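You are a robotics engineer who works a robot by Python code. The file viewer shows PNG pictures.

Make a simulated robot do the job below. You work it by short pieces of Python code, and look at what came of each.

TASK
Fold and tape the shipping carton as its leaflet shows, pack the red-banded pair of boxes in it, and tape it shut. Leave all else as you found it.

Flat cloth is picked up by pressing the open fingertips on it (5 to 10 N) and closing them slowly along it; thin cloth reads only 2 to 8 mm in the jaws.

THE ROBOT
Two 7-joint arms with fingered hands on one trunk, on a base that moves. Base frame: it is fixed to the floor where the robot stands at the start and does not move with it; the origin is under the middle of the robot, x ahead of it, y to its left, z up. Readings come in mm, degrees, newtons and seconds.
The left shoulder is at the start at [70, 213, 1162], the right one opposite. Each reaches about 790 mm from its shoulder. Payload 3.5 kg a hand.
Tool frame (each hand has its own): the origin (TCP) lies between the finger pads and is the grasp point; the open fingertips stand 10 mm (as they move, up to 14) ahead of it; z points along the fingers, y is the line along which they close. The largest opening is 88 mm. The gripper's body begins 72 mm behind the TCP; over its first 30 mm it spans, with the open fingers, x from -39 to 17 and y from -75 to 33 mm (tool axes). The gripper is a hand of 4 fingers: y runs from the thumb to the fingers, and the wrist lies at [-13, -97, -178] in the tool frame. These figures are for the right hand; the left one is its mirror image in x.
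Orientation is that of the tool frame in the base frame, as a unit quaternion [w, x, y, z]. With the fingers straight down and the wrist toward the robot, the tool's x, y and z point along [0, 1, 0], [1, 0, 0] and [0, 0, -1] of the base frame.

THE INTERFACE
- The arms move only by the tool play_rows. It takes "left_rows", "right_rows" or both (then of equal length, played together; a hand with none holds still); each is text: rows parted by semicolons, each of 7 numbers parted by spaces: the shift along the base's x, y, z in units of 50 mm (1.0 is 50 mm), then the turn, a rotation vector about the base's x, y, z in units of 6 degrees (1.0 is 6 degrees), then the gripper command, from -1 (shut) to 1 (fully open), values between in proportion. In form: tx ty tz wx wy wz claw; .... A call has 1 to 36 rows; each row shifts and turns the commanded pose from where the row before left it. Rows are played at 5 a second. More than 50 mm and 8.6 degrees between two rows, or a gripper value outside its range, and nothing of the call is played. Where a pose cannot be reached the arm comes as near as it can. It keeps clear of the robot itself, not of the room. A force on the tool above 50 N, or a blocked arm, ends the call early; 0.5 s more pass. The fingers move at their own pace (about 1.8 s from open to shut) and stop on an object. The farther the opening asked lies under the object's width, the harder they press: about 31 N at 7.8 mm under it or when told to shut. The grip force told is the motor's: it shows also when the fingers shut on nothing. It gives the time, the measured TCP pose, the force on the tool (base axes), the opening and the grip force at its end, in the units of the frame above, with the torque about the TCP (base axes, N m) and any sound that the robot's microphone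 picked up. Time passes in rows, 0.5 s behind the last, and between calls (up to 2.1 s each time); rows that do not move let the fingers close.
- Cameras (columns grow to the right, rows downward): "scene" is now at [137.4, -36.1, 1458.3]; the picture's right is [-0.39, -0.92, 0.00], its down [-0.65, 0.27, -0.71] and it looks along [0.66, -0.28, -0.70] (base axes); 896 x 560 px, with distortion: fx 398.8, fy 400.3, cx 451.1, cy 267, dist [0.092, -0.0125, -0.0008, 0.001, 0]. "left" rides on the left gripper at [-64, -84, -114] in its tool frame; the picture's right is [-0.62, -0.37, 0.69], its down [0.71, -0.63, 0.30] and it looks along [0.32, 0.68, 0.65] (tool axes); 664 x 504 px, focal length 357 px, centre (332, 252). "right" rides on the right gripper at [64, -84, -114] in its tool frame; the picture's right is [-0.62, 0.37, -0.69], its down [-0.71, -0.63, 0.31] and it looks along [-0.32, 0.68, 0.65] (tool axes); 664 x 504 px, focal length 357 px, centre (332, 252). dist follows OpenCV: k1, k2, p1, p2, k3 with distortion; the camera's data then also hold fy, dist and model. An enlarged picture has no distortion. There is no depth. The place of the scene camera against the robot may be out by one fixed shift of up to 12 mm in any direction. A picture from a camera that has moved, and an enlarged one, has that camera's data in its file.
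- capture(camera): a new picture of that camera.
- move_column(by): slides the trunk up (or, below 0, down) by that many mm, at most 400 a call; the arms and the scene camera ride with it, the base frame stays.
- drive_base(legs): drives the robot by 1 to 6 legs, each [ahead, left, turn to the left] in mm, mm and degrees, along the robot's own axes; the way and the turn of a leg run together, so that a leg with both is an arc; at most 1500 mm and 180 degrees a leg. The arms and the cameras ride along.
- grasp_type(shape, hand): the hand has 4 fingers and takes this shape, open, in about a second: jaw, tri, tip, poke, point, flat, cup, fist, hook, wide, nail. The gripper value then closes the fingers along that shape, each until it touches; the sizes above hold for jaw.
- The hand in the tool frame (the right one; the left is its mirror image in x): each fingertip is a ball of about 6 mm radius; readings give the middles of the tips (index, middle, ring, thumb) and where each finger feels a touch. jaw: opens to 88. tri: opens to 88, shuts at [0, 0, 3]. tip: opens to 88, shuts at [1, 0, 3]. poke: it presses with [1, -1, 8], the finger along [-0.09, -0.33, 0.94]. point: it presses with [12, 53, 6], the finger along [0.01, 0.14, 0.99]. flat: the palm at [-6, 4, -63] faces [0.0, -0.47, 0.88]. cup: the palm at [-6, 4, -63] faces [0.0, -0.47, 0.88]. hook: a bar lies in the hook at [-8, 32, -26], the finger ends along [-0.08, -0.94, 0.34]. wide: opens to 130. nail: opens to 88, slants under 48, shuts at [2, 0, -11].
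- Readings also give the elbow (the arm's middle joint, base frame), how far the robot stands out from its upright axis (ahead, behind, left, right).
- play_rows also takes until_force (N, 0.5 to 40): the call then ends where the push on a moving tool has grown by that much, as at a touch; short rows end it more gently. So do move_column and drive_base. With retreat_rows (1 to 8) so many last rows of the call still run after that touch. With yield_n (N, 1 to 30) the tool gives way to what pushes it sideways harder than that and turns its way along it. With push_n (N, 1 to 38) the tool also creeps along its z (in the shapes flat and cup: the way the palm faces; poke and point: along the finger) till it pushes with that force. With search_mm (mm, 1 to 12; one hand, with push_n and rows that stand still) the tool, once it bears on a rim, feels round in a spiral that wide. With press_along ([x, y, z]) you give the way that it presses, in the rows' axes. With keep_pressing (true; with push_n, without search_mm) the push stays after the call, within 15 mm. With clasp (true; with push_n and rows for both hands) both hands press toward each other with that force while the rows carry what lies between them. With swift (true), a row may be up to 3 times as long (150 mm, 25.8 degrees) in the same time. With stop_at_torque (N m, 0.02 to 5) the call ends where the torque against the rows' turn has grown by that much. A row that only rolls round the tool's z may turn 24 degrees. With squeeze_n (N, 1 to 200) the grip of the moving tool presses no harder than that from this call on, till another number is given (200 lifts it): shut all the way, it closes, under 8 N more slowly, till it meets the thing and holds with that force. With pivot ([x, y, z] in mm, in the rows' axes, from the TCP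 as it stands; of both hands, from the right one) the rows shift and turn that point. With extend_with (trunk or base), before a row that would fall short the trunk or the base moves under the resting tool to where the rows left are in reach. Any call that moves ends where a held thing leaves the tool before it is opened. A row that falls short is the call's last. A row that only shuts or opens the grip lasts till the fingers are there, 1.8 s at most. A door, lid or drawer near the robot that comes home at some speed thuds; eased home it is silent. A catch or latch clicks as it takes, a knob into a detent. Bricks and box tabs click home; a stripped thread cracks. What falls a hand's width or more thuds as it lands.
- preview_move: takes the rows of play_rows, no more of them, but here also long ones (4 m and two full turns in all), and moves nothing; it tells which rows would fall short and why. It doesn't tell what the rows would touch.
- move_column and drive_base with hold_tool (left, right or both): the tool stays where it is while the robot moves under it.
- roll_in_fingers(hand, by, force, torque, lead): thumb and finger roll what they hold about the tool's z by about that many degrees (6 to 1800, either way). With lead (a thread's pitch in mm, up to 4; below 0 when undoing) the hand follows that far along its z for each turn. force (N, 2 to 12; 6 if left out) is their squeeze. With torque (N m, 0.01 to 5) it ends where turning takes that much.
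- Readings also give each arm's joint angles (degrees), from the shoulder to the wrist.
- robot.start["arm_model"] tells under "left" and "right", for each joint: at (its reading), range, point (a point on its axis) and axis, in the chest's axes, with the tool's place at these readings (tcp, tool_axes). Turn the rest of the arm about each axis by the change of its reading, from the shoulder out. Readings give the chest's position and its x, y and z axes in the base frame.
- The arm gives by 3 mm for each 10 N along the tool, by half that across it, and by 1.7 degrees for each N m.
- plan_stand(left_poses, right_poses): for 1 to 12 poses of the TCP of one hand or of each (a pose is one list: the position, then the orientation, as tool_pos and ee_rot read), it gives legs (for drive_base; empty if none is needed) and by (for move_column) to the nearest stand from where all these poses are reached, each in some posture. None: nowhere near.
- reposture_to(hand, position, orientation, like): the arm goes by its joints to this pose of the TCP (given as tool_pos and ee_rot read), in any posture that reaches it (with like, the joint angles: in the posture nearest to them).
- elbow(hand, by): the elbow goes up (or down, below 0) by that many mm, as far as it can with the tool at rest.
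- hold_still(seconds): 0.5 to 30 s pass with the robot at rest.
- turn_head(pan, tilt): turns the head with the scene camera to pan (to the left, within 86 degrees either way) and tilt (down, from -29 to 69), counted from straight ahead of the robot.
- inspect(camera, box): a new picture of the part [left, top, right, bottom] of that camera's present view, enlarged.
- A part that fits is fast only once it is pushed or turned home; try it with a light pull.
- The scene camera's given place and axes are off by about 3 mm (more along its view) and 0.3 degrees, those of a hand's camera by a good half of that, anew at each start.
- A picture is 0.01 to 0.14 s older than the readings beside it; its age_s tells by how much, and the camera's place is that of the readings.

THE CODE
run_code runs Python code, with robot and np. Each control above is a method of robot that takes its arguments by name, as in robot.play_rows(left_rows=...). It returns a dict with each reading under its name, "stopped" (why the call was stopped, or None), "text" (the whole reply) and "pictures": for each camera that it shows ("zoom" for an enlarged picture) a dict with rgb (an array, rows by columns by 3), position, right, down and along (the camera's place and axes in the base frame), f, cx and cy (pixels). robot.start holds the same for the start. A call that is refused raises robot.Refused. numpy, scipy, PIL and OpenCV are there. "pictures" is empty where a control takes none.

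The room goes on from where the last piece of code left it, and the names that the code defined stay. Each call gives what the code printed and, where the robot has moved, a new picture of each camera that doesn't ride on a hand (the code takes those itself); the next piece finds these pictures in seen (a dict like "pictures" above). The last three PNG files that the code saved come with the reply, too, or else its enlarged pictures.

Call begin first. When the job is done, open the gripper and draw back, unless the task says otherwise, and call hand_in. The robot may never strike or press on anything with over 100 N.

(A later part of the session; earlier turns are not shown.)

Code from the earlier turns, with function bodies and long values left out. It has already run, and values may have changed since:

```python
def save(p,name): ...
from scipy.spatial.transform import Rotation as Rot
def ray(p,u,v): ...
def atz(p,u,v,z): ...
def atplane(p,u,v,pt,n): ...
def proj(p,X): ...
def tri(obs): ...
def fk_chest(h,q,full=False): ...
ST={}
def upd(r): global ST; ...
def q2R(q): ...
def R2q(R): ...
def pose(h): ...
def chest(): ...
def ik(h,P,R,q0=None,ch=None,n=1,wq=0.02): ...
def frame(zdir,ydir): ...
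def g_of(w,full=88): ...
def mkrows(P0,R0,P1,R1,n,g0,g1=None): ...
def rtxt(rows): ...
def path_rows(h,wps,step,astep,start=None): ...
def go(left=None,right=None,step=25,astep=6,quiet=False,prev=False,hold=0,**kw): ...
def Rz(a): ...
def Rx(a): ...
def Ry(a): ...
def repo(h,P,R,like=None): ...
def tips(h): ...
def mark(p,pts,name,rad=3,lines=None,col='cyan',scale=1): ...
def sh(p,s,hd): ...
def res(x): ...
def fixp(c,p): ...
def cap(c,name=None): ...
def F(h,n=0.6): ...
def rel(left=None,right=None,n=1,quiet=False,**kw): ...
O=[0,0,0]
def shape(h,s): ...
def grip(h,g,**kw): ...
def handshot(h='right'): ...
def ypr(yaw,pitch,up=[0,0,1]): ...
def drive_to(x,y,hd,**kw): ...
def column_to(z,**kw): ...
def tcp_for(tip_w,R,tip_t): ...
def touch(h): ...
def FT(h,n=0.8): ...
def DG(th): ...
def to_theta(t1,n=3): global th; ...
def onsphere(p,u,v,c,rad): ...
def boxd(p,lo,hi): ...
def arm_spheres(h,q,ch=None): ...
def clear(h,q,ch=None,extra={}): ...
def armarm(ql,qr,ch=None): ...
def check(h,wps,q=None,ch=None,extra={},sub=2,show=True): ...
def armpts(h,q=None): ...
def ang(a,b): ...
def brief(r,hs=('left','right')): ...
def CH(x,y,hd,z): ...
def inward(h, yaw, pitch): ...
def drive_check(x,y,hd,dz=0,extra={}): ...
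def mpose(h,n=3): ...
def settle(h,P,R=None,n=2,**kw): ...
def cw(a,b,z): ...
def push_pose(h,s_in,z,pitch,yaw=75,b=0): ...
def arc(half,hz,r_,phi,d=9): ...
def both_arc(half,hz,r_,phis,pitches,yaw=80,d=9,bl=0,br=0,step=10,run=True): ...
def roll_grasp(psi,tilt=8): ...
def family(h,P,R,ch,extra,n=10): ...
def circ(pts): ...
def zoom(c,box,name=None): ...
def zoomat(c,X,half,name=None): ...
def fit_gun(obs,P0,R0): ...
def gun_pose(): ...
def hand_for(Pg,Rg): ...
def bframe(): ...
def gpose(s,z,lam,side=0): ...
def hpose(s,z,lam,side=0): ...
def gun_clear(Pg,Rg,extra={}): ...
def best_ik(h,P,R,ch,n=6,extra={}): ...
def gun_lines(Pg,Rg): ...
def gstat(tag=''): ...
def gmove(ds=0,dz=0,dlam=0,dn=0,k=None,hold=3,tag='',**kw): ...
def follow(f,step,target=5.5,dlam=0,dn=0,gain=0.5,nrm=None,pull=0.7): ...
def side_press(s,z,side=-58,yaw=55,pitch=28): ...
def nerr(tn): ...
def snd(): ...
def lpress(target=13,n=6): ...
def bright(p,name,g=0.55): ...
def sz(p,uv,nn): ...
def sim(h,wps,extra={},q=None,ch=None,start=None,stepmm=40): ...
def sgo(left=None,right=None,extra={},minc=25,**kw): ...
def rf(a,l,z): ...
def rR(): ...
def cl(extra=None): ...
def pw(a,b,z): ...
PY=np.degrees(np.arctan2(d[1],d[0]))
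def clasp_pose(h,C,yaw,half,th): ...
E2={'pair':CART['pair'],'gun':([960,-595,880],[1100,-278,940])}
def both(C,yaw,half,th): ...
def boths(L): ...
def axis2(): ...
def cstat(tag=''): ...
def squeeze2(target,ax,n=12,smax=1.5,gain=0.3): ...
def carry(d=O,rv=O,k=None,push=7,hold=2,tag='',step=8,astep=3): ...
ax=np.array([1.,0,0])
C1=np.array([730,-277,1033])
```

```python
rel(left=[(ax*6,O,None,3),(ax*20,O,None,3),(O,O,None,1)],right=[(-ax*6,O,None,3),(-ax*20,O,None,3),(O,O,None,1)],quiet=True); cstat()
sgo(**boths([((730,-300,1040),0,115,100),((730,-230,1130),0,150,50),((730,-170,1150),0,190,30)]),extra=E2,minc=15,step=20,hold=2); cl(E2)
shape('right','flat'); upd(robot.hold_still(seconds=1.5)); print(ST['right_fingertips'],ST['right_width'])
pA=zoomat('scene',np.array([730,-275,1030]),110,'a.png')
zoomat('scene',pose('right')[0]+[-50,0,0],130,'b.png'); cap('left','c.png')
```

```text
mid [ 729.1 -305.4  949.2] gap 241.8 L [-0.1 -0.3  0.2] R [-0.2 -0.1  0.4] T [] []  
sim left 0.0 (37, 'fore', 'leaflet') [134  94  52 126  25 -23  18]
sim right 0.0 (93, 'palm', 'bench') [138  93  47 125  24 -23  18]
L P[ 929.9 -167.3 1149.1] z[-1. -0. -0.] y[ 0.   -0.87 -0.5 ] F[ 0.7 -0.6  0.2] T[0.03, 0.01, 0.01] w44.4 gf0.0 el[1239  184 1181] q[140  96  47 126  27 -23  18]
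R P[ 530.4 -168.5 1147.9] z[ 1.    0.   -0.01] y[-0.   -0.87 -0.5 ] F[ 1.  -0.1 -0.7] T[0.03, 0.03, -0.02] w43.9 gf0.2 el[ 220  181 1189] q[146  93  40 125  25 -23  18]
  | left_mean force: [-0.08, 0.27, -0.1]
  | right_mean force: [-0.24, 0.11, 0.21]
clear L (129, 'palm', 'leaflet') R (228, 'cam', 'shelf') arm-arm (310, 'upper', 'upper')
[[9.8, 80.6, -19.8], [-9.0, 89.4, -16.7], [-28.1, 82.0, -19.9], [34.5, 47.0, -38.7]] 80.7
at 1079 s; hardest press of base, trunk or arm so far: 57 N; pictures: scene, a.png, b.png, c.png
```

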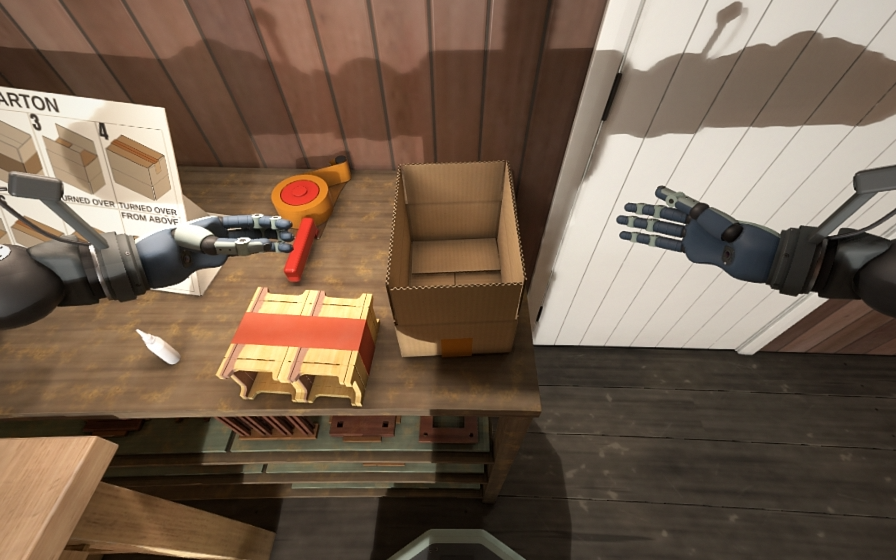

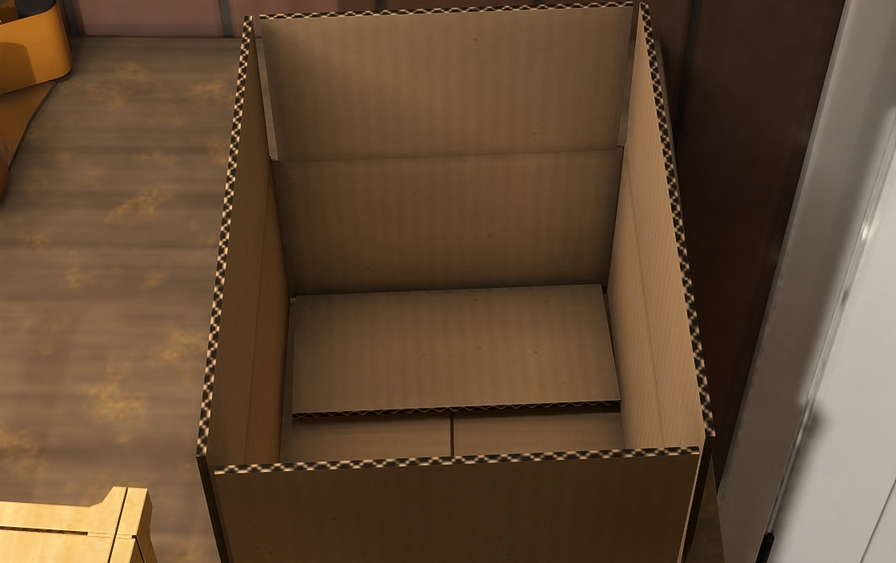

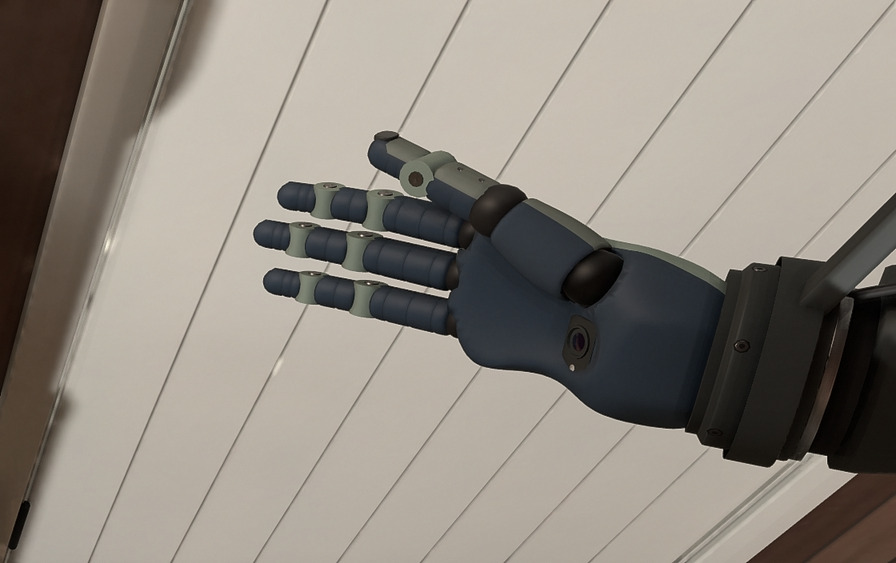

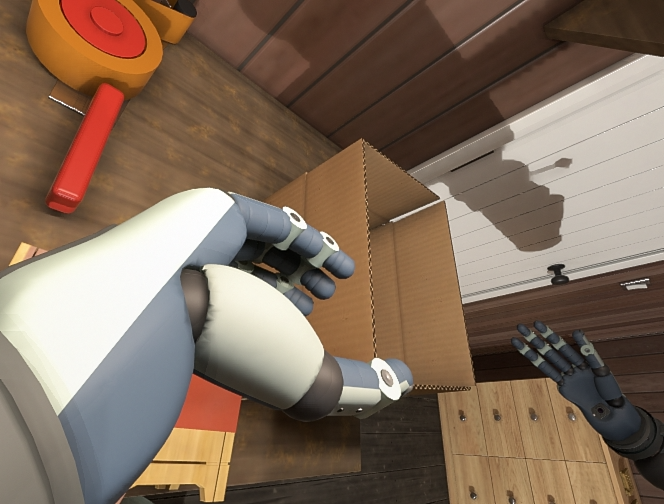

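```python
def paddle(h,C,yaw,half,phi,tau=8):
    s=1 if h=='left' else -1; p=np.radians(phi); t=np.radians(tau)
    U0=np.array([0,-np.sin(p),-np.cos(p)]); W0=np.array([-s,0,0.]); U=U0*np.cos(t)+W0*np.sin(t); W=W0*np.cos(t)-U0*np.sin(t)
    y=0.883*U-0.469*W; z=0.469*U+0.883*W; R=Rz(yaw)@frame(z,y)
    tipc=np.array([9.*s,84,-18.8])
    return (np.array(C,float)+Rz(yaw)@np.array([s*(half+6.3),0,0])-R@tipc,R)
E3={k:v for k,v in E2.items() if k!='pair'}
for phi in (12,25):
  for bx,by,cz in [(850,330,1270),(850,400,1270),(800,280,1270),(850,330,1200)]:
    ch=CH(bx,by,-90,cz)
    for h in ('left','right'):
        seq=[paddle(h,C,0,88,phi) for C in [(1020,-165,940),(1020,-165,1147),(700,-165,1147),(700,-165,947)]]
        sol=[o for o in [ik(h,*seq[0],q0=s0,ch=ch)[0] for s0 in ([100,40,60,80,40,0,30],[100,40,60,80,40,-30,90],[120,20,30,90,60,0,60])]]
        q0=min(sol,key=lambda o:o[0])[1]
        e,c,qs=sim(h,seq,E3,q=q0,ch=ch,start=seq[0],stepmm=70); print(phi,bx,by,cz,h[0],e,c,qs[0],qs[1],qs[2],qs[3])
```

```text
12 850 330 1270 l 0.0 (22, 'cam', 'light') [101  63  63  99  43 -22  38] [128  60  71  96  69 -39  44] [117  17  84  94  53 -20  86] [95 17 72 95 38  0 76]
12 850 330 1270 r 0.0 (22, 'cam', 'light') [100  11  62  93  30  -2  82] [123  13  75  93  43 -23  92] [136  57  57 100  58 -41  52] [110  59  50 102  35 -22  45]
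12 850 400 1270 l 0.0 (22, 'cam', 'light') [ 97  50  65  78  43 -31  35] [124  46  64  73  66 -46  35] [115  10  81  71  55 -28  72] [ 93  11  73  74  40 -11  66]
12 850 400 1270 r 0.0 (22, 'cam', 'light') [ 97   6  62  72  30 -14  74] [120   6  70  71  44 -33  81] [131  44  51  80  50 -50  48] [106  47  50  82  31 -33  45]
12 800 280 1270 l 0.0 (22, 'cam', 'light') [105  76  61 105  48 -23  30] [131  71  73 101  80 -39  36] [119  30  86 112  54 -18  92] [ 95  29  72 113  39   7  77]
12 800 280 1270 r 0.0 (22, 'cam', 'light') [100   4  65  97  32   6  90] [123   7  81  97  47 -17 101] [132  62  71 116  60 -33  65] [106  63  58 117  38 -10  51]
12 850 330 1200 l 0.0 (22, 'cam', 'light') [110  65  66 101  53 -26  41] [136  53  70  86  78 -47  40] [124  15  87  85  59 -29  85] [103  18  77  98  45  -5  81]
12 850 330 1200 r 0.0 (22, 'cam', 'light') [107  13  68  96  36  -7  86] [130  12  78  85  49 -33  91] [143  51  58  92  65 -50  50] [121  61  53 104  43 -27  48]
25 850 330 1270 l 0.0 (26, 'palm', 'glue') [110  70  47 111  26 -11  33] [138  70  60 112  56 -28  47] [125  19  74 108  42  -6  92] [101  15  60 106  26  18  77]
25 850 330 1270 r 0.0 (54, 'cam', 'shelf') [101  11  59 104  25  18  79] [126  16  74 106  41  -6  93] [137  68  60 114  54 -27  51] [109  68  49 113  27  -8  36]
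25 850 400 1270 l 0.0 (26, 'palm', 'glue') [110  55  40  94  16 -20  40] [139  55  45  95  40 -36  48] [126  14  65  91  33 -15  85] [103  10  54  90  19   4  75]
25 850 400 1270 r 0.0 (54, 'cam', 'shelf') [99  9 59 86 23  5 72] [122  12  70  88  39 -14  83] [133  56  55  96  45 -32  48] [106  56  49  96  22 -17  39]
25 800 280 1270 l 0.0 (26, 'palm', 'glue') [102  86  61 115  38 -13  22] [127  83  82 115  74 -30  37] [120  32  87 124  54  -1  94] [ 92  30  71 122  36  27  71]
25 800 280 1270 r 0.0 (54, 'cam', 'shelf') [100   2  62 106  31  25  89] [125   7  81 108  47  -1 103] [132  71  74 129  57 -20  64] [102  71  57 127  30   5  41]
25 850 330 1200 l 0.0 (26, 'palm', 'glue') [131  70  37 115  32 -16  40] [155  62  48 106  54 -39  51] [138  17  69 103  37 -19  96] [116  14  57 111  25  10  88]
25 850 330 1200 r 0.0 (54, 'cam', 'shelf') [107  14  67 107  35  13  84] [130  16  81  99  49 -15  92] [140  64  70 107  64 -34  51] [116  72  58 116  40 -13  41]
at 1079 s; hardest press of base, trunk or arm so far: 57 N; pictures: none, as the robot has not moved
```

```python
CART={'carton':([640,-402,880],[820,-150,1076]),'pair':([855,-226,880],[1045,-70,974])}
EC={'carton':CART['carton']}
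Cp=pw(0,0,928)
w=[paddle('right',Cp+[-200,150,150],PY,88,65),paddle('right',Cp+[0,130,50],PY,102,62),paddle('right',Cp,PY,100,60)]
print(sim('right',w,CART))
P,R=w[-1]; print(np.array(ST['right_fingertips'])@R.T+P)
sgo(right=w[:2],extra=CART,step=25,hold=2); cl()
```

```text
(147.9, (53, 'palm', 'bench'), [array([ 143,  145,  -92,  142,  -54,  -29, -107]), array([168, 145, -81, 142, -34,  19, -83]), array([168, 145, -56, 139, -14,  30, -63])])
[[ 843.6 -146.2  946. ]
 [ 843.6 -144.9  925.1]
 [ 844.4 -128.4  912.6]
 [ 838.9 -125.2  986.5]]
sim right 147.9 (85, 'palm', 'carton') [168 145 -81 142 -34  19 -83]
Traceback (most recent call last):
  File "code178", line 7, in <module>
    sgo(right=w[:2],extra=CART,step=25,hold=2); cl()
    ~~~^^^^^^^^^^^^^^^^^^^^^^^^^^^^^^^^^^^^^^^
  File "code147", line 15, in sgo
    if e>2.5 or c[0]<minc: raise RuntimeError('not safe')
                           ^^^^^^^^^^^^^^^^^^^^^^^^^^^^^^
RuntimeError: not safe
at 1079 s; hardest press of base, trunk or arm so far: 57 N; pictures: none, as the robot has not moved
```

```python
dc=drive_check(800,420,-90,extra=CART); print(dc); assert dc[0]>25
drive_to(800,420,-90); upd(robot.turn_head(pan=0,tilt=48)); print(pose('right')[0],pose('left')[0])
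w=[paddle('right',Cp+[-60,90,170],PY,100,55),paddle('right',Cp+[0,70,70],PY,102,55),paddle('right',Cp,PY,100,50)]
print(sim('right',w,CART)); P,R=w[-1]; print(np.array(ST['right_fingertips'])@R.T+P)
```

```text
(74, 'tip', 'carton', 'right')
base [799.1, 429.9, -90.7] None chest [803.0, 425.1, 1198.8]
[ 602.7  -10.2 1147.9] [1000.7   -9.  1150.4]
(6.3, (12, 'palm', 'pair'), [array([102,  28, 105, 141,  82,  38,  97]), array([ 85,  20,  92, 127,  61,  60,  74]), array([ 79,  24,  83, 108,  27,  46,  42])])
[[ 843.3 -149.2  944.7]
 [ 843.6 -144.3  924.3]
 [ 844.6 -125.9  914.8]
 [ 838.1 -135.5  988. ]]
at 1082 s; hardest press of base, trunk or arm so far: 57 N; pictures: scene
```

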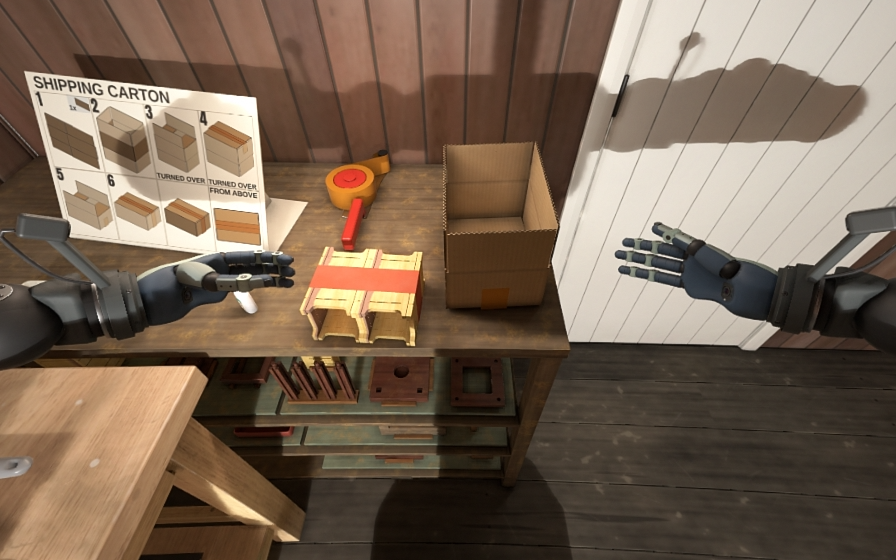

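```python
w=[paddle('right',Cp+[-60,10,225],PY,100,50,25),paddle('right',Cp+[0,25,110],PY,101,45,15),paddle('right',Cp,PY,99,45,12)]
P,R=w[-1]; print(np.array(ST['right_fingertips'])@R.T+P)
print(sim('right',w,CART),sim('right',w+[paddle('right',Cp+[75,-5,0],PY,99,45,12)],EC))
sgo(right=w[:2],extra=CART,minc=10,step=20,hold=2); cl()
cap('left','a.png')
```

```text
[[ 844.  -150.7  943.8]
 [ 845.1 -144.   923.9]
 [ 845.5 -124.9  916.1]
 [ 835.8 -141.   987.8]]
(0.0, (19, 'palm', 'pair'), [array([135,  42,  55, 120,  12,   5,  65]), array([124,  21,  55, 119,  18,  25,  78]), array([108,  14,  48, 108,   8,  32,  67])]) (0.0, (49, 'palm', 'carton'), [array([135,  42,  55, 120,  12,   5,  65]), array([124,  21,  55, 119,  18,  25,  78]), array([108,  14,  48, 108,   8,  32,  67]), array([105,   2,  55,  97,  16,  32,  75])])
sim right 0.0 (78, 'palm', 'carton') [124  21  55 119  18  25  78]
R P[ 882.9  -68.8 1100.2] z[ 0.96 -0.24 -0.16] y[-0.28 -0.67 -0.69] F[-0.4 -0.2  0.2] T[0.02, -0.03, 0.0] w80.7 gf0.0 el[ 512  120 1359] q[127  19  52 120  16  26  80]
  | right_mean force: [-0.02, 0.12, 0.06]
clear L (155, 'palm', 'pair') R (81, 'palm', 'carton') arm-arm (224, 'palm', 'palm')
at 1087 s; hardest press of base, trunk or arm so far: 57 N; pictures: scene, a.png
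```

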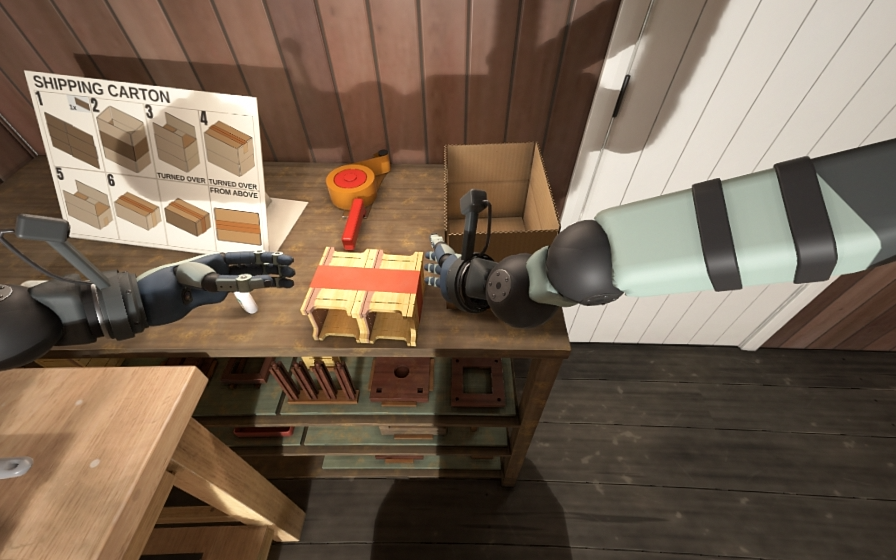

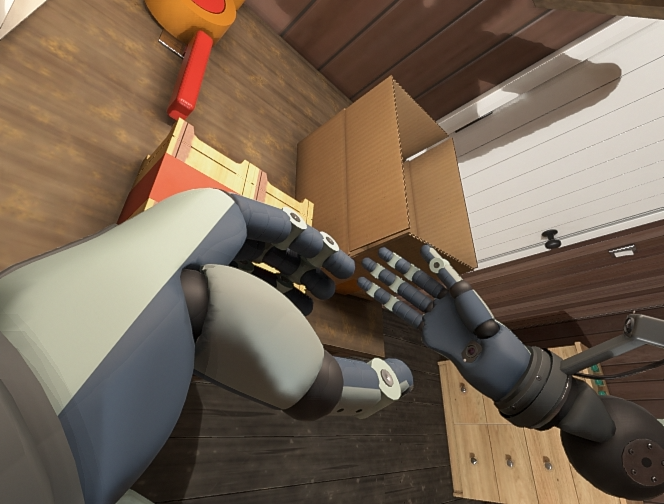

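```python
go(right=w[2],step=12,hold=2)
d=Rz(PY)@np.array([1,0,0.])
for i in range(8):
    r=rel(right=[(d*9,O,None,3),(O,O,None,2)],quiet=True); print(pose('right')[0],np.array(r['right_mean force']),r['right_contact_force'],r.get('right_touch'))
    if np.linalg.norm(r['right_mean force'])>10: break
print(ST['right_fingertips'])
rel(right=[(-d*12,O,None,3),(O,O,None,1)],quiet=True)
pA=zoomat('scene',np.array([1010,-155,940]),70,'a.png')
```

```text
R P[889.5 -95.1 985.7] z[ 0.94 -0.26 -0.2 ] y[-0.33 -0.66 -0.68] F[ 0.1  0.1 -0.2] T[-0.03, 0.03, -0.02] w80.7 gf0.0 el[ 542   72 1283] q[110  12  46 109   7  33  69]
  | right_mean force: [0.29, -0.53, -0.28]
[898.6 -95.8 987. ] [ 0.4  0.1 -0.1] [-0.1, -0.1, -0.3] None
[908.1 -97.8 988.9] [-1.2  0.1 -0.1] [-1.9, -0.1, -0.3] [None, [-9.3, 87.7, -12.8], None, None]
[915.9 -97.3 986. ] [-0.9 -0.3  0.5] [-0.2, -0.3, 0.4] [None, [-8.9, 88.0, -11.2], None, None]
[925.5 -98.3 986.3] [-1.1  0.2  0.3] [-0.6, 0.0, 0.3] [[10.3, 79.0, -15.5], [-8.5, 88.1, -11.7], None, None]
[935.7 -98.1 986.8] [-0.9 -0.1  0. ] [-1.2, 1.2, 0.3] [None, [-8.5, 89.4, -12.3], None, None]
[942.1 -99.5 986.6] [-1.7  0.5  0.5] [-1.1, 0.0, 0.4] [None, [-9.0, 88.6, -12.2], None, None]
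[ 952.9 -100.9  986.9] [-1.1 -0.1 -0.5] [-0.4, -0.2, -0.3] [None, [-9.4, 86.3, -9.6], None, None]
[ 961.4 -100.2  986.5] [-1.4  0.1  0.2] [-1.4, 0.0, 0.1] [None, [-9.0, 87.0, -12.6], None, None]
[[9.3, 81.5, -22.2], [-9.0, 89.0, -16.2], [-26.9, 81.6, -19.7], [34.5, 47.0, -38.7]]
at 1102 s; hardest press of base, trunk or arm so far: 57 N; pictures: scene, a.png
```

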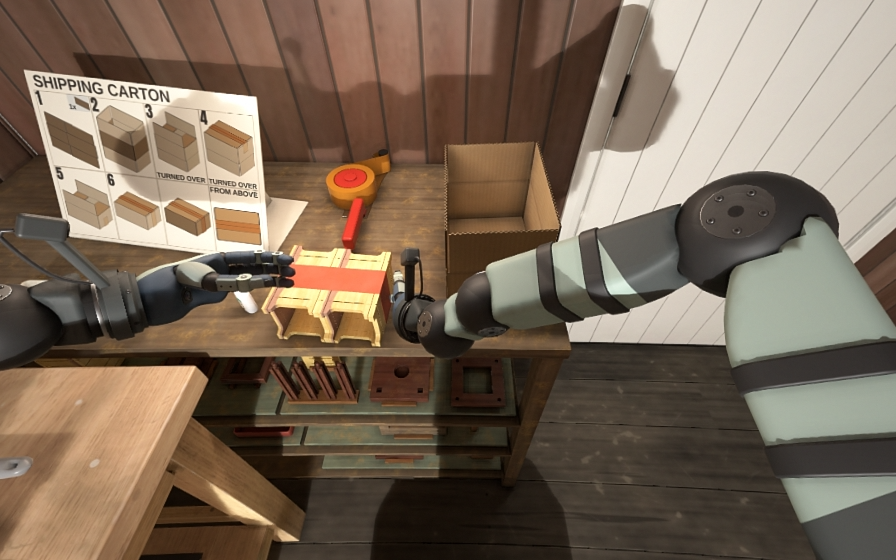

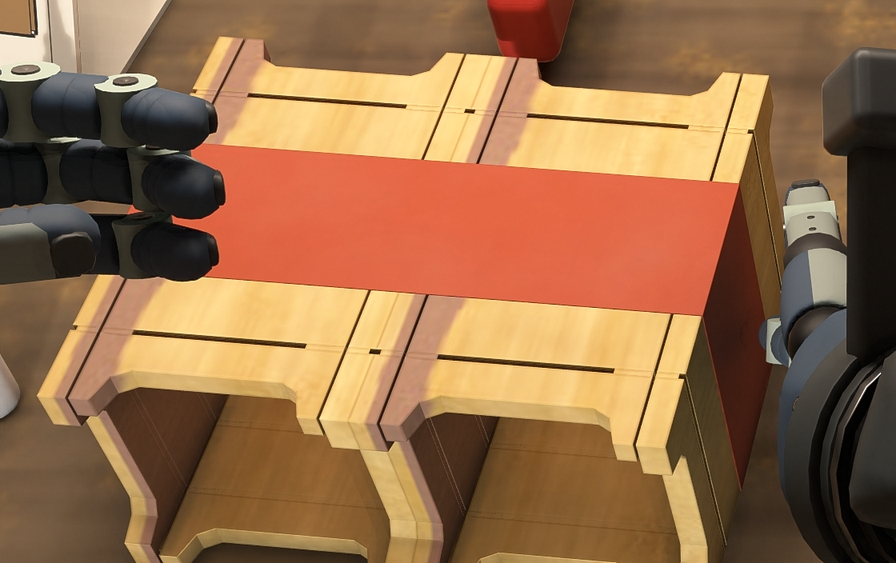

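```python
pts=[atz(pA,*uv,968) for uv in [(38,396),(668,449),(769,74),(220,37)]]
print(np.round(pts,1)); PC=np.mean(pts,0)*[1,1,0]; d=(pts[0]-pts[1])+(pts[3]-pts[2]); PY=np.degrees(np.arctan2(d[1],d[0])); print(PC,PY,np.linalg.norm(pts[0]-pts[1]),np.linalg.norm(pts[0]-pts[3]))
CART['pair']=([915,-235,880],[1108,-75,972])
P,R=pose('right')
sgo(right=[(P+[-15,40,100],R),paddle('right',(760,-60,1140),0,100,45,25),paddle('right',(600,-80,1140),0,100,40,25)],extra=CART,minc=10,step=25,hold=2); cl()
pA=zoomat('scene',np.array([730,-275,1030]),90,'a.png')
```

```text
[[1104.7  -95.   968. ]
 [ 929.5  -75.8  968. ]
 [ 914.9 -216.2  968. ]
 [1089.2 -233.9  968. ]]
[1009.6 -155.2    0. ] -6.018003474575264 176.22164210495495 139.7924653355083
sim right 0.0 (47, 'palm', 'pair') [151  82  49 101  51 -47  25]
R P[ 516.3  -34.  1207.7] z[ 1.   -0.04 -0.04] y[-0.05 -0.64 -0.76] F[ 0.   0.5 -0.7] T[0.0, 0.0, 0.04] w0.0 gf0.0 el[ 299  314 1245] q[153  82  47 102  49 -46  26]
  | right_mean force: [-0.09, 0.06, 0.02]
clear L (154, 'palm', 'pair') R (244, 'palm', 'carton') arm-arm (310, 'upper', 'upper')
at 1108 s; hardest press of base, trunk or arm so far: 57 N; pictures: scene, a.png
```

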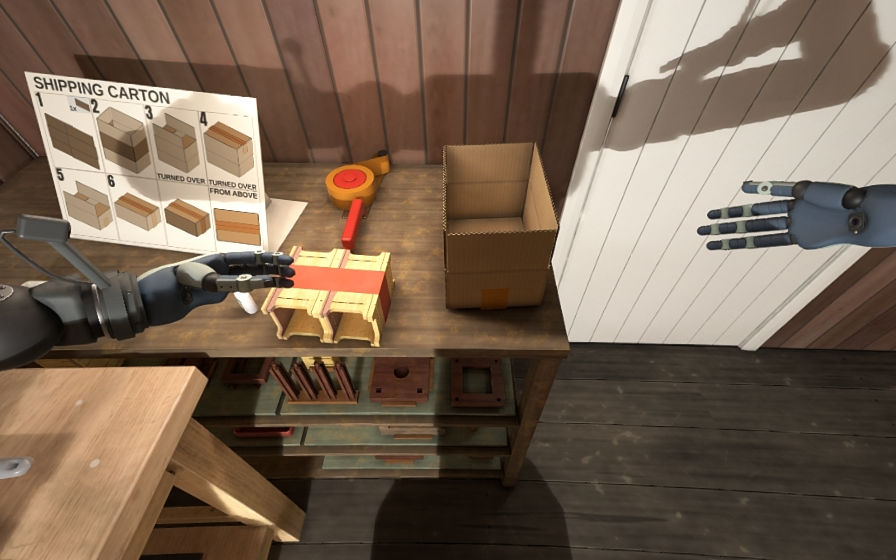

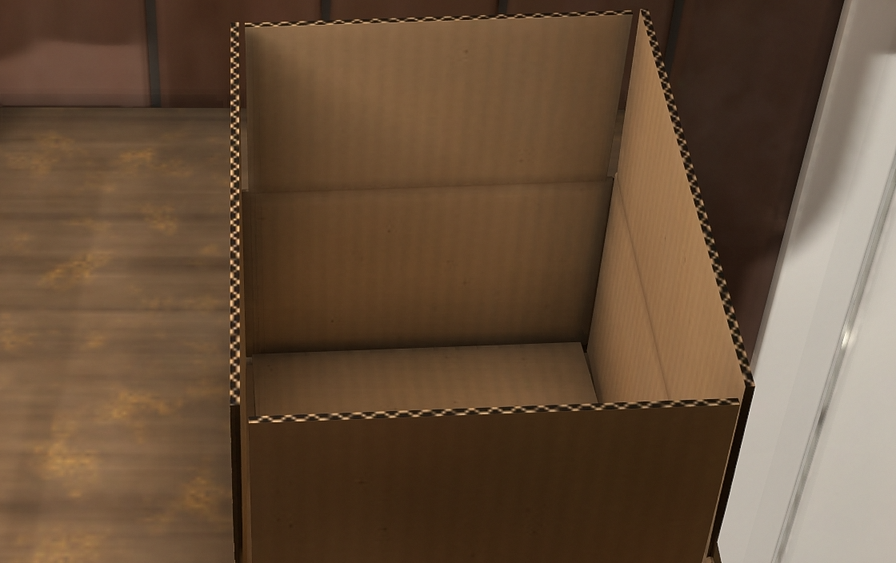

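```python
pts=[atz(pA,*uv,1074) for uv in [(235,403),(749,385),(645,10),(235,22)]]; print(np.round(pts,1))
KC=np.mean(pts,0); d=(pts[0]-pts[3])+(pts[1]-pts[2]); KY=np.degrees(np.arctan2(d[1],d[0]))-90; print(KC,KY, ST['right_fingertips'])
FM=(pts[0]+pts[3])/2; print(FM)
def pinch_pose(C,yaw,z,tilt=0):
    R=Rz(yaw)@frame([0,0,-1],[-1,0,0])@Rot.from_euler('x',tilt,degrees=True).as_matrix()
    return (np.array([C[0],C[1],z])+Rz(yaw)@np.array([85.3,0,0])-R@np.array([5,0,0]),R)
path=[pinch_pose(KC,KY,1110),pinch_pose(KC,KY,1053),pinch_pose((720,-240),KY+30,1053),pinch_pose((710,-210),KY+60,1053),pinch_pose((695,-180),90,1053),pinch_pose((692,-152),90,1053),pinch_pose((692,-152),90,1110)]
for tl in (0,):
    print(sim('left',[(np.array([950,-150,1150]),Rz(-20)@inward('left',60,30))]+path,{'pair':CART['pair']}))
print(path[0])
```

```text
[[ 815.9 -158.5 1074. ]
 [ 643.1 -165.6 1074. ]
 [ 642.8 -399.5 1074. ]
 [ 816.1 -392.  1074. ]]
[ 729.5 -278.9 1074. ] -0.003482036913396769 [[9.3, 81.5, -22.2], [-9.2, 85.8, -13.1], [-26.9, 81.6, -19.7], [34.5, 47.0, -38.7]]
[ 816.  -275.3 1074. ]
(44.4, (68, 'wr', 'light'), [array([122,  42,  40,  74, -22, -56, -70]), array([102,  -5,  38,  11,   0, -76, -79]), array([ 97,  -5,  38,  11,   0, -73, -82]), array([118,   7,  46,  64,  18, -34, -64]), array([126,   3,  54,  86,  37,  -6, -29]), array([126, -17,  62,  77,  63,  -6,   6]), array([128, -16,  65,  83,  65,  -4,  11]), array([134, -15,  67,  80,  67, -11,   6])])
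(array([ 814.8, -273.9, 1110. ]), array([[-0., -1.,  0.],
       [-1.,  0.,  0.],
       [ 0.,  0., -1.]]))
at 1108 s; hardest press of base, trunk or arm so far: 57 N; pictures: none, as the robot has not moved
```

```python
for bx,by,cz in [(720,340,1200),(720,340,1260),(760,350,1260),(680,360,1260)]:
    ch=CH(bx,by,-90,cz); q=np.array(ST['left_joint angles']); P,T=fk_chest('left',q); st=(ch[1]@P+ch[0],ch[1]@T)
    print(bx,by,cz,np.round(st[0]),sim('left',[(np.array([900,-160,1150]),Rz(-10)@inward('left',70,30))]+path,{'pair':CART['pair']},q=q,ch=ch,start=st))
```

```text
720 340 1200 [ 924.  -88. 1153.] (0.0, (40, 'fore', 'light'), [array([136,  56,  35,  95,  -7, -53, -83]), array([117,  11,  37,  45,   2, -73, -85]), array([112,  12,  36,  48,   1, -67, -87]), array([132,  24,  38,  97,  14, -23, -64]), array([140,  16,  46, 117,  30,   3, -21]), array([144,  -7,  57, 115,  52,  -2,  27]), array([146,  -8,  61, 119,  53,  -2,  33]), array([152,  -3,  64, 117,  55, -11,  28])])
720 340 1260 [ 924.  -88. 1213.] (0.0, (33, 'fore', 'light'), [array([129,  55,  32,  95, -12, -49, -88]), array([112,  12,  34,  48,  -2, -67, -85]), array([107,  12,  33,  48,  -4, -62, -87]), array([125,  22,  35,  97,   8, -17, -66]), array([132,  13,  42, 117,  27,  12, -23]), array([135, -11,  54, 114,  53,   7,  30]), array([136, -12,  58, 119,  55,   8,  36]), array([144,  -7,  62, 119,  56,  -1,  32])])
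760 350 1260 [ 964.  -78. 1213.] (0.0, (38, 'fore', 'light'), [array([126,  50,  35,  96, -15, -44, -84]), array([108,   6,  36,  40,  -3, -69, -81]), array([103,   6,  35,  39,  -5, -64, -83]), array([123,  16,  37,  92,   8, -16, -61]), array([130,   7,  45, 111,  29,  10, -19]), array([132, -16,  57, 105,  55,   4,  28]), array([133, -17,  60, 109,  58,   4,  33]), array([140, -12,  65, 109,  59,  -3,  30])])
680 360 1260 [ 884.  -68. 1213.] (0.0, (44, 'fore', 'light'), [array([126,  55,  31,  85, -18, -57, -85]), array([106,  12,  33,  33,  -8, -77, -83]), array([100,  12,  33,  33,  -9, -72, -86]), array([125,  24,  29,  92,   4, -22, -68]), array([133,  18,  36, 116,  21,   9, -30]), array([135,  -5,  48, 117,  48,  10,  25]), array([137,  -6,  51, 122,  50,  11,  31]), array([145,  -1,  55, 122,  51,   2,  27])])
at 1108 s; hardest press of base, trunk or arm so far: 57 N; pictures: none, as the robot has not moved
```

```python
TL=-15
path=[pinch_pose(KC,KY,1112,TL),pinch_pose(KC,KY,1054,TL),pinch_pose((720,-240),KY+30,1054,TL),pinch_pose((710,-210),KY+60,1054,TL),pinch_pose((695,-180),90,1054,TL),pinch_pose((692,-152),90,1054,TL),pinch_pose((692,-152),90,1110,TL)]
dc=drive_check(710,340,-90,extra=CART); print(dc); assert dc[0]>25
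drive_to(710,340,-90); upd(robot.turn_head(pan=0,tilt=50))
pre=[(np.array([890,-170,1150]),Rz(-10)@inward('left',70,35))]
print(sim('left',pre+path,{'pair':CART['pair']}))
sgo(left=pre+path[:1],extra=CART,step=20,astep=5,hold=2); cl()
print(tips('left'))
pA=zoomat('scene',np.array([760,-275,1060]),100,'a.png'); cap('left','b.png')
```

```text
(100, 'tip', 'carton', 'left')
base [716.3, 339.2, -89.6] None chest [715.0, 334.6, 1199.2]
(0.0, (78, 'fore', 'light'), [array([131,  56,  37,  93, -15, -52, -80]), array([112,  21,  45,  49, -11, -71, -78]), array([107,  21,  43,  50, -13, -66, -81]), array([130,  35,  36, 105,   1, -13, -70]), array([140,  21,  42, 129,  23,  26, -24]), array([149, -15,  58, 124,  58,  13,  44]), array([151, -17,  63, 128,  60,  11,  50]), array([157,  -9,  66, 127,  60,   3,  42])])
sim left 0.0 (78, 'fore', 'light') [112  21  45  49 -11 -71 -78]
L P[ 814.2 -272.3 1112.4] z[-0.26  0.01 -0.96] y[-0.96 -0.    0.26] F[ 0.1  0.2 -0.1] T[0.0, 0.02, 0.03] w44.4 gf0.1 el[1023    1 1293] q[114  22  43  52 -14 -70 -76]
  | left_mean force: [0.13, -0.02, 0.18]
clear L (76, 'fore', 'light') R (276, 'cam', 'shelf') arm-arm (310, 'upper', 'upper')
[[ 786.5 -267.4 1117.2]
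 [ 786.1 -282.2 1116.6]
 [ 787.2 -296.  1119.7]
 [ 840.2 -272.1 1102.3]]
at 1119 s; hardest press of base, trunk or arm so far: 57 N; pictures: scene, a.png, b.png
```

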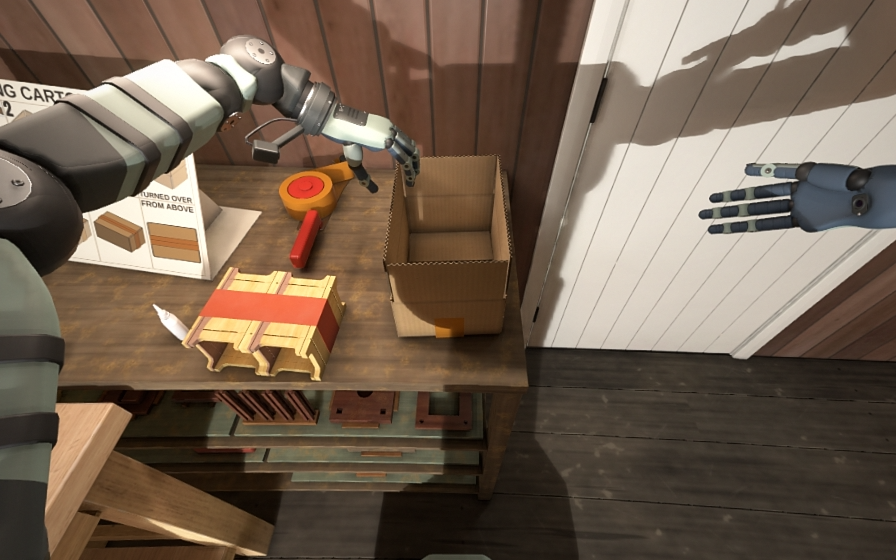

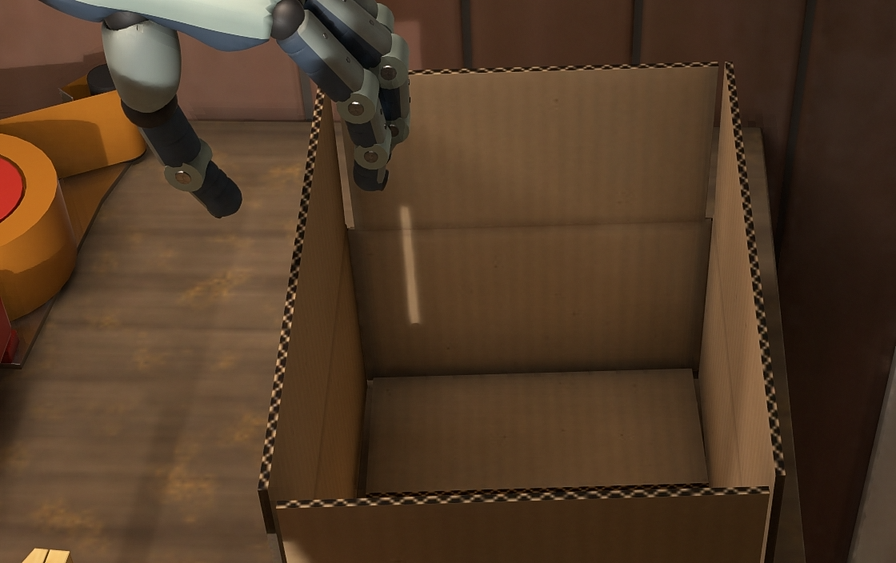

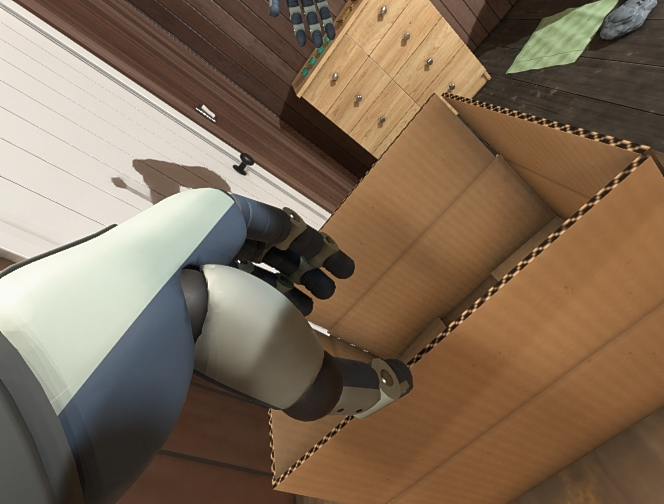

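```python
EP={'pair':CART['pair']}
sgo(left=path[1],extra=EP,step=12,hold=1)
grip('left',-1,squeeze_n=20); print(FT('left'),ST['left_width'])
zz=pose('left')[0][2]
for C,yw in [((725,-265),15),((720,-250),30),((715,-235),45),((708,-225),60),((702,-220),75),((696,-215),90)]:
    r=sgo(left=pinch_pose(C,yw,1054.5,TL),extra=EP,step=8,astep=3,hold=2,quiet=True); print(np.array(r['left_mean force']),r['left_wrist_torque'],r['left_width'],ST['left_joint angles'])
    if np.linalg.norm(r['left_mean force'])>6: break
cl(EP); pA=zoomat('scene',np.array([700,-215,1030]),120,'a.png')
```

```text
sim left 0.0 (104, 'fore', 'light') [108  22  41  52 -16 -66 -80]
L P[ 815.  -273.8 1054.1] z[-0.25 -0.   -0.97] y[-0.97  0.    0.25] F[ 0.6 -0.5 -0.3] T[-0.01, 0.02, -0.01] w44.4 gf0.0 el[1025   -6 1270] q[109  22  40  54 -16 -65 -79]
(array([ 0.3,  0.1, -0.1]), [0.02, -0.03, 0.0]) 0.1
sim left 0.0 (121, 'fore', 'light') [122  29  34  83 -10 -38 -76]
[ 0.   0.1 -0.2] [-0.02, -0.02, -0.02] 0.1 [122.3, 30.1, 35.2, 83.5, -7.9, -37.8, -77.0]
sim left 0.0 (132, 'fore', 'light') [131  34  34 104  -1 -14 -69]
[-0.1  0.5  0.2] [0.03, -0.03, 0.0] 0.1 [130.8, 33.6, 33.9, 104.0, -1.3, -13.5, -68.9]
sim left 0.0 (158, 'fore', 'shelf') [135  33  38 119   9   9 -54]
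[-0.   0.4  0. ] [0.03, -0.05, -0.05] 0.1 [136.1, 31.5, 35.6, 118.9, 6.8, 8.8, -53.3]
sim left 0.0 (174, 'wr2', 'pair') [140  20  41 126  21  25 -25]
[-0.2 -0.2 -0.3] [0.03, -0.01, -0.03] 0.1 [139.8, 20.6, 40.5, 126.9, 20.4, 25.5, -25.9]
sim left 0.0 (197, 'wr2', 'pair') [144   2  48 126  41  26  12]
[-0.1 -0.2  0.1] [0.04, 0.03, -0.03] 0.1 [143.1, 3.1, 48.7, 127.0, 41.9, 26.9, 11.6]
sim left 0.0 (224, 'palm', 'bench') [144 -12  55 119  57  14  36]
[ 0.4 -0.2 -0.2] [0.05, -0.02, -0.04] 0.1 [145.0, -12.1, 54.9, 119.7, 56.5, 14.1, 36.4]
clear L (226, 'palm', 'bench') R (277, 'cam', 'shelf') arm-arm (175, 'fore', 'upper')
at 1135 s; hardest press of base, trunk or arm so far: 57 N; pictures: scene, a.png
```

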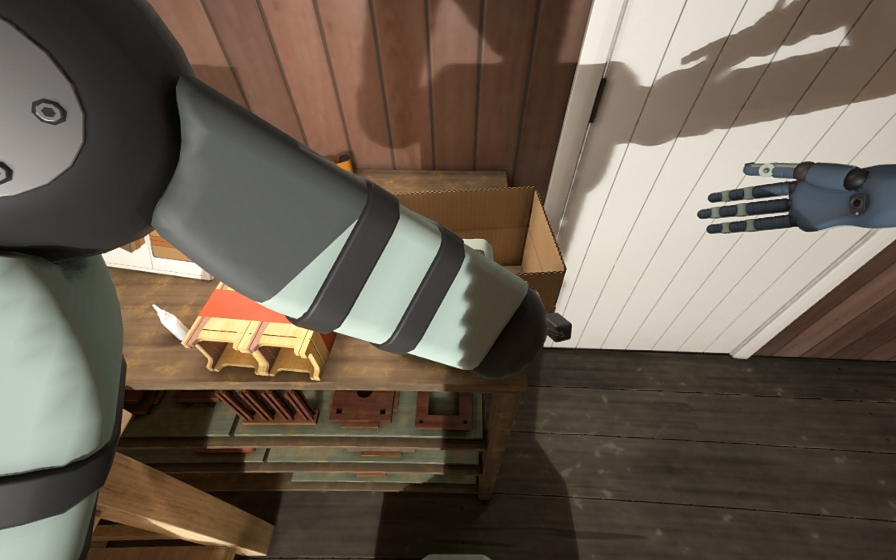

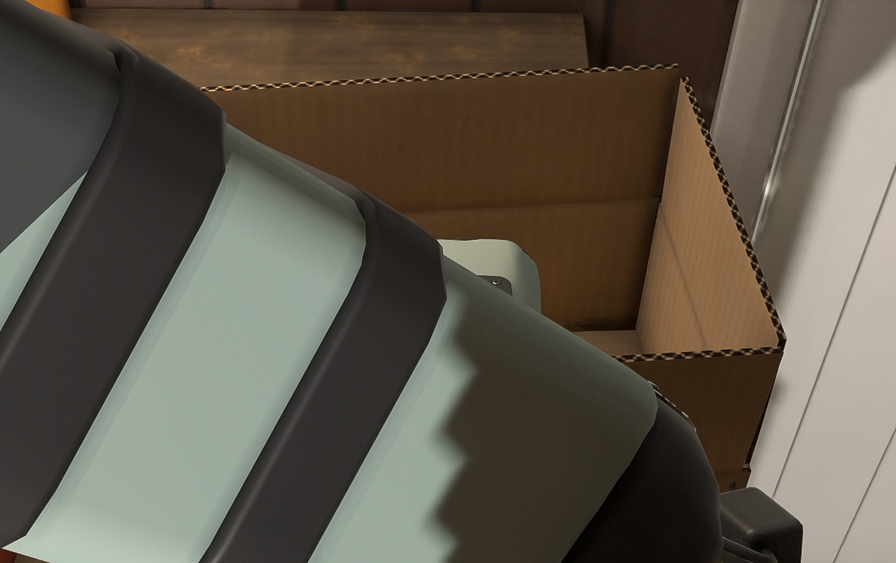

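```python
a,b=atz(pA,200,91,1074),atz(pA,680,66,1074); c_,d_=atz(pA,612,359,1074),atz(pA,780,350,1074); print(a,b,c_,d_)
yw=np.degrees(np.arctan2((a-b)[1],(a-b)[0])); print(yw, np.degrees(np.arctan2((c_-d_)[1],(c_-d_)[0])))
r=sgo(left=pinch_pose((694,-213),90-yw,1054.5,TL),extra=EP,step=8,astep=2,hold=2,quiet=True)
x0,y0,h0=ST['robot x, y, heading']
drive_to(x0,y0+58,h0); print(FT('left'),pose('left')[0])
pA=zoomat('scene',np.array([700,-160,1030]),120,'a.png'); cap('right','b.png')
```

```text
[ 817.3 -294.6 1074. ] [ 591.3 -313.1 1074. ] [ 640.9 -134.4 1074. ] [ 574.7 -139.1 1074. ]
4.674469104400159 4.027702269714188
sim left 0.0 (224, 'palm', 'bench') [144  -9  53 122  53  19  31]
base [714.8, 391.8, -89.8] None chest [712.0, 391.1, 1199.0]
(array([-0.1,  0. , -1.1]), [0.08, -0.01, 0.03]) [ 696.   -70.8 1055.7]
at 1138 s; hardest press of base, trunk or arm so far: 57 N; pictures: scene, a.png, b.png
```

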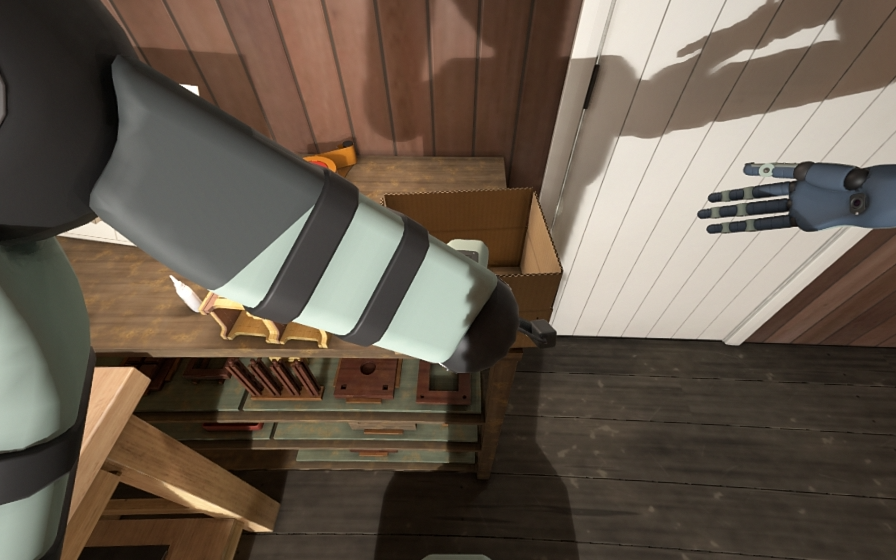

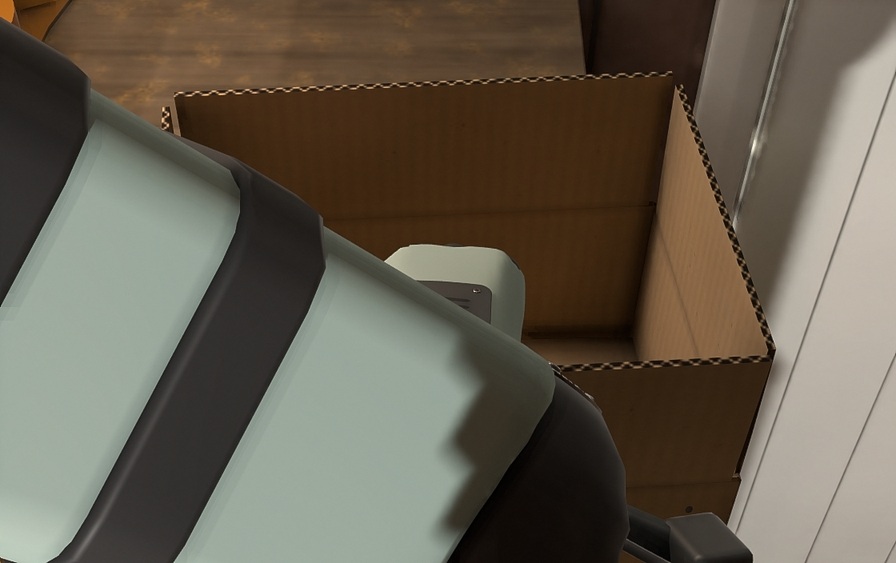

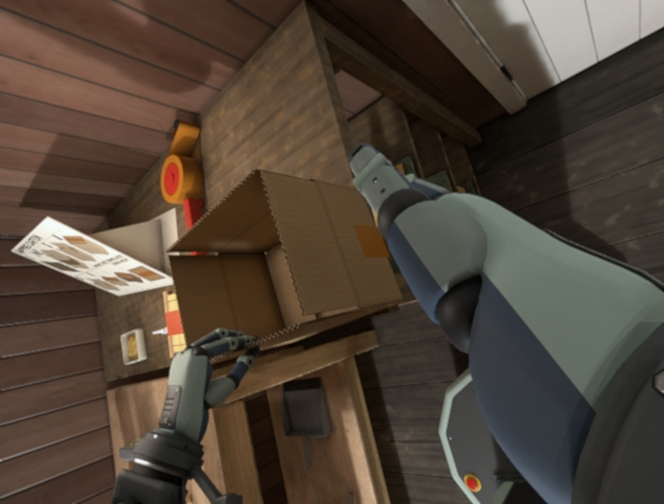

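```python
r=rel(left=[([0,0,-2],O,None,1),(O,O,None,3)],quiet=True); print(r['left_mean force'])
grip('left',0.0); rel(left=[([0,0,25],O,None,3),([0,0,45],O,None,3),(O,O,None,1)],quiet=True)
CART['carton']=([570,-250,880],[825,-68,1076])
P,R=pose('left')
sgo(left=[(P+[130,-10,20],R),(np.array([960,-90,1160]),inward('left',35,25))],extra=CART,step=25,hold=2); cl()
pA=zoomat('scene',np.array([700,-160,1030]),110,'a.png')
```

```text
[-0.16, 0.7, 0.84]
sim left 0.0 (101, 'palm', 'carton') [167  77  31 123  34  -8 -71]
L P[ 959.9  -88.7 1160.6] z[-0.24 -0.34 -0.91] y[-0.52 -0.75  0.42] F[-0.7  0.   0.4] T[0.0, 0.0, 0.03] w43.4 gf0.0 el[1213  276 1256] q[155  80  47 123  41  -8 -72]
  | left_mean force: [0.07, -0.01, -0.01]
clear L (193, 'palm', 'shelf') R (223, 'palm', 'carton') arm-arm (310, 'upper', 'upper')
at 1147 s; hardest press of base, trunk or arm so far: 57 N; pictures: scene, a.png
```

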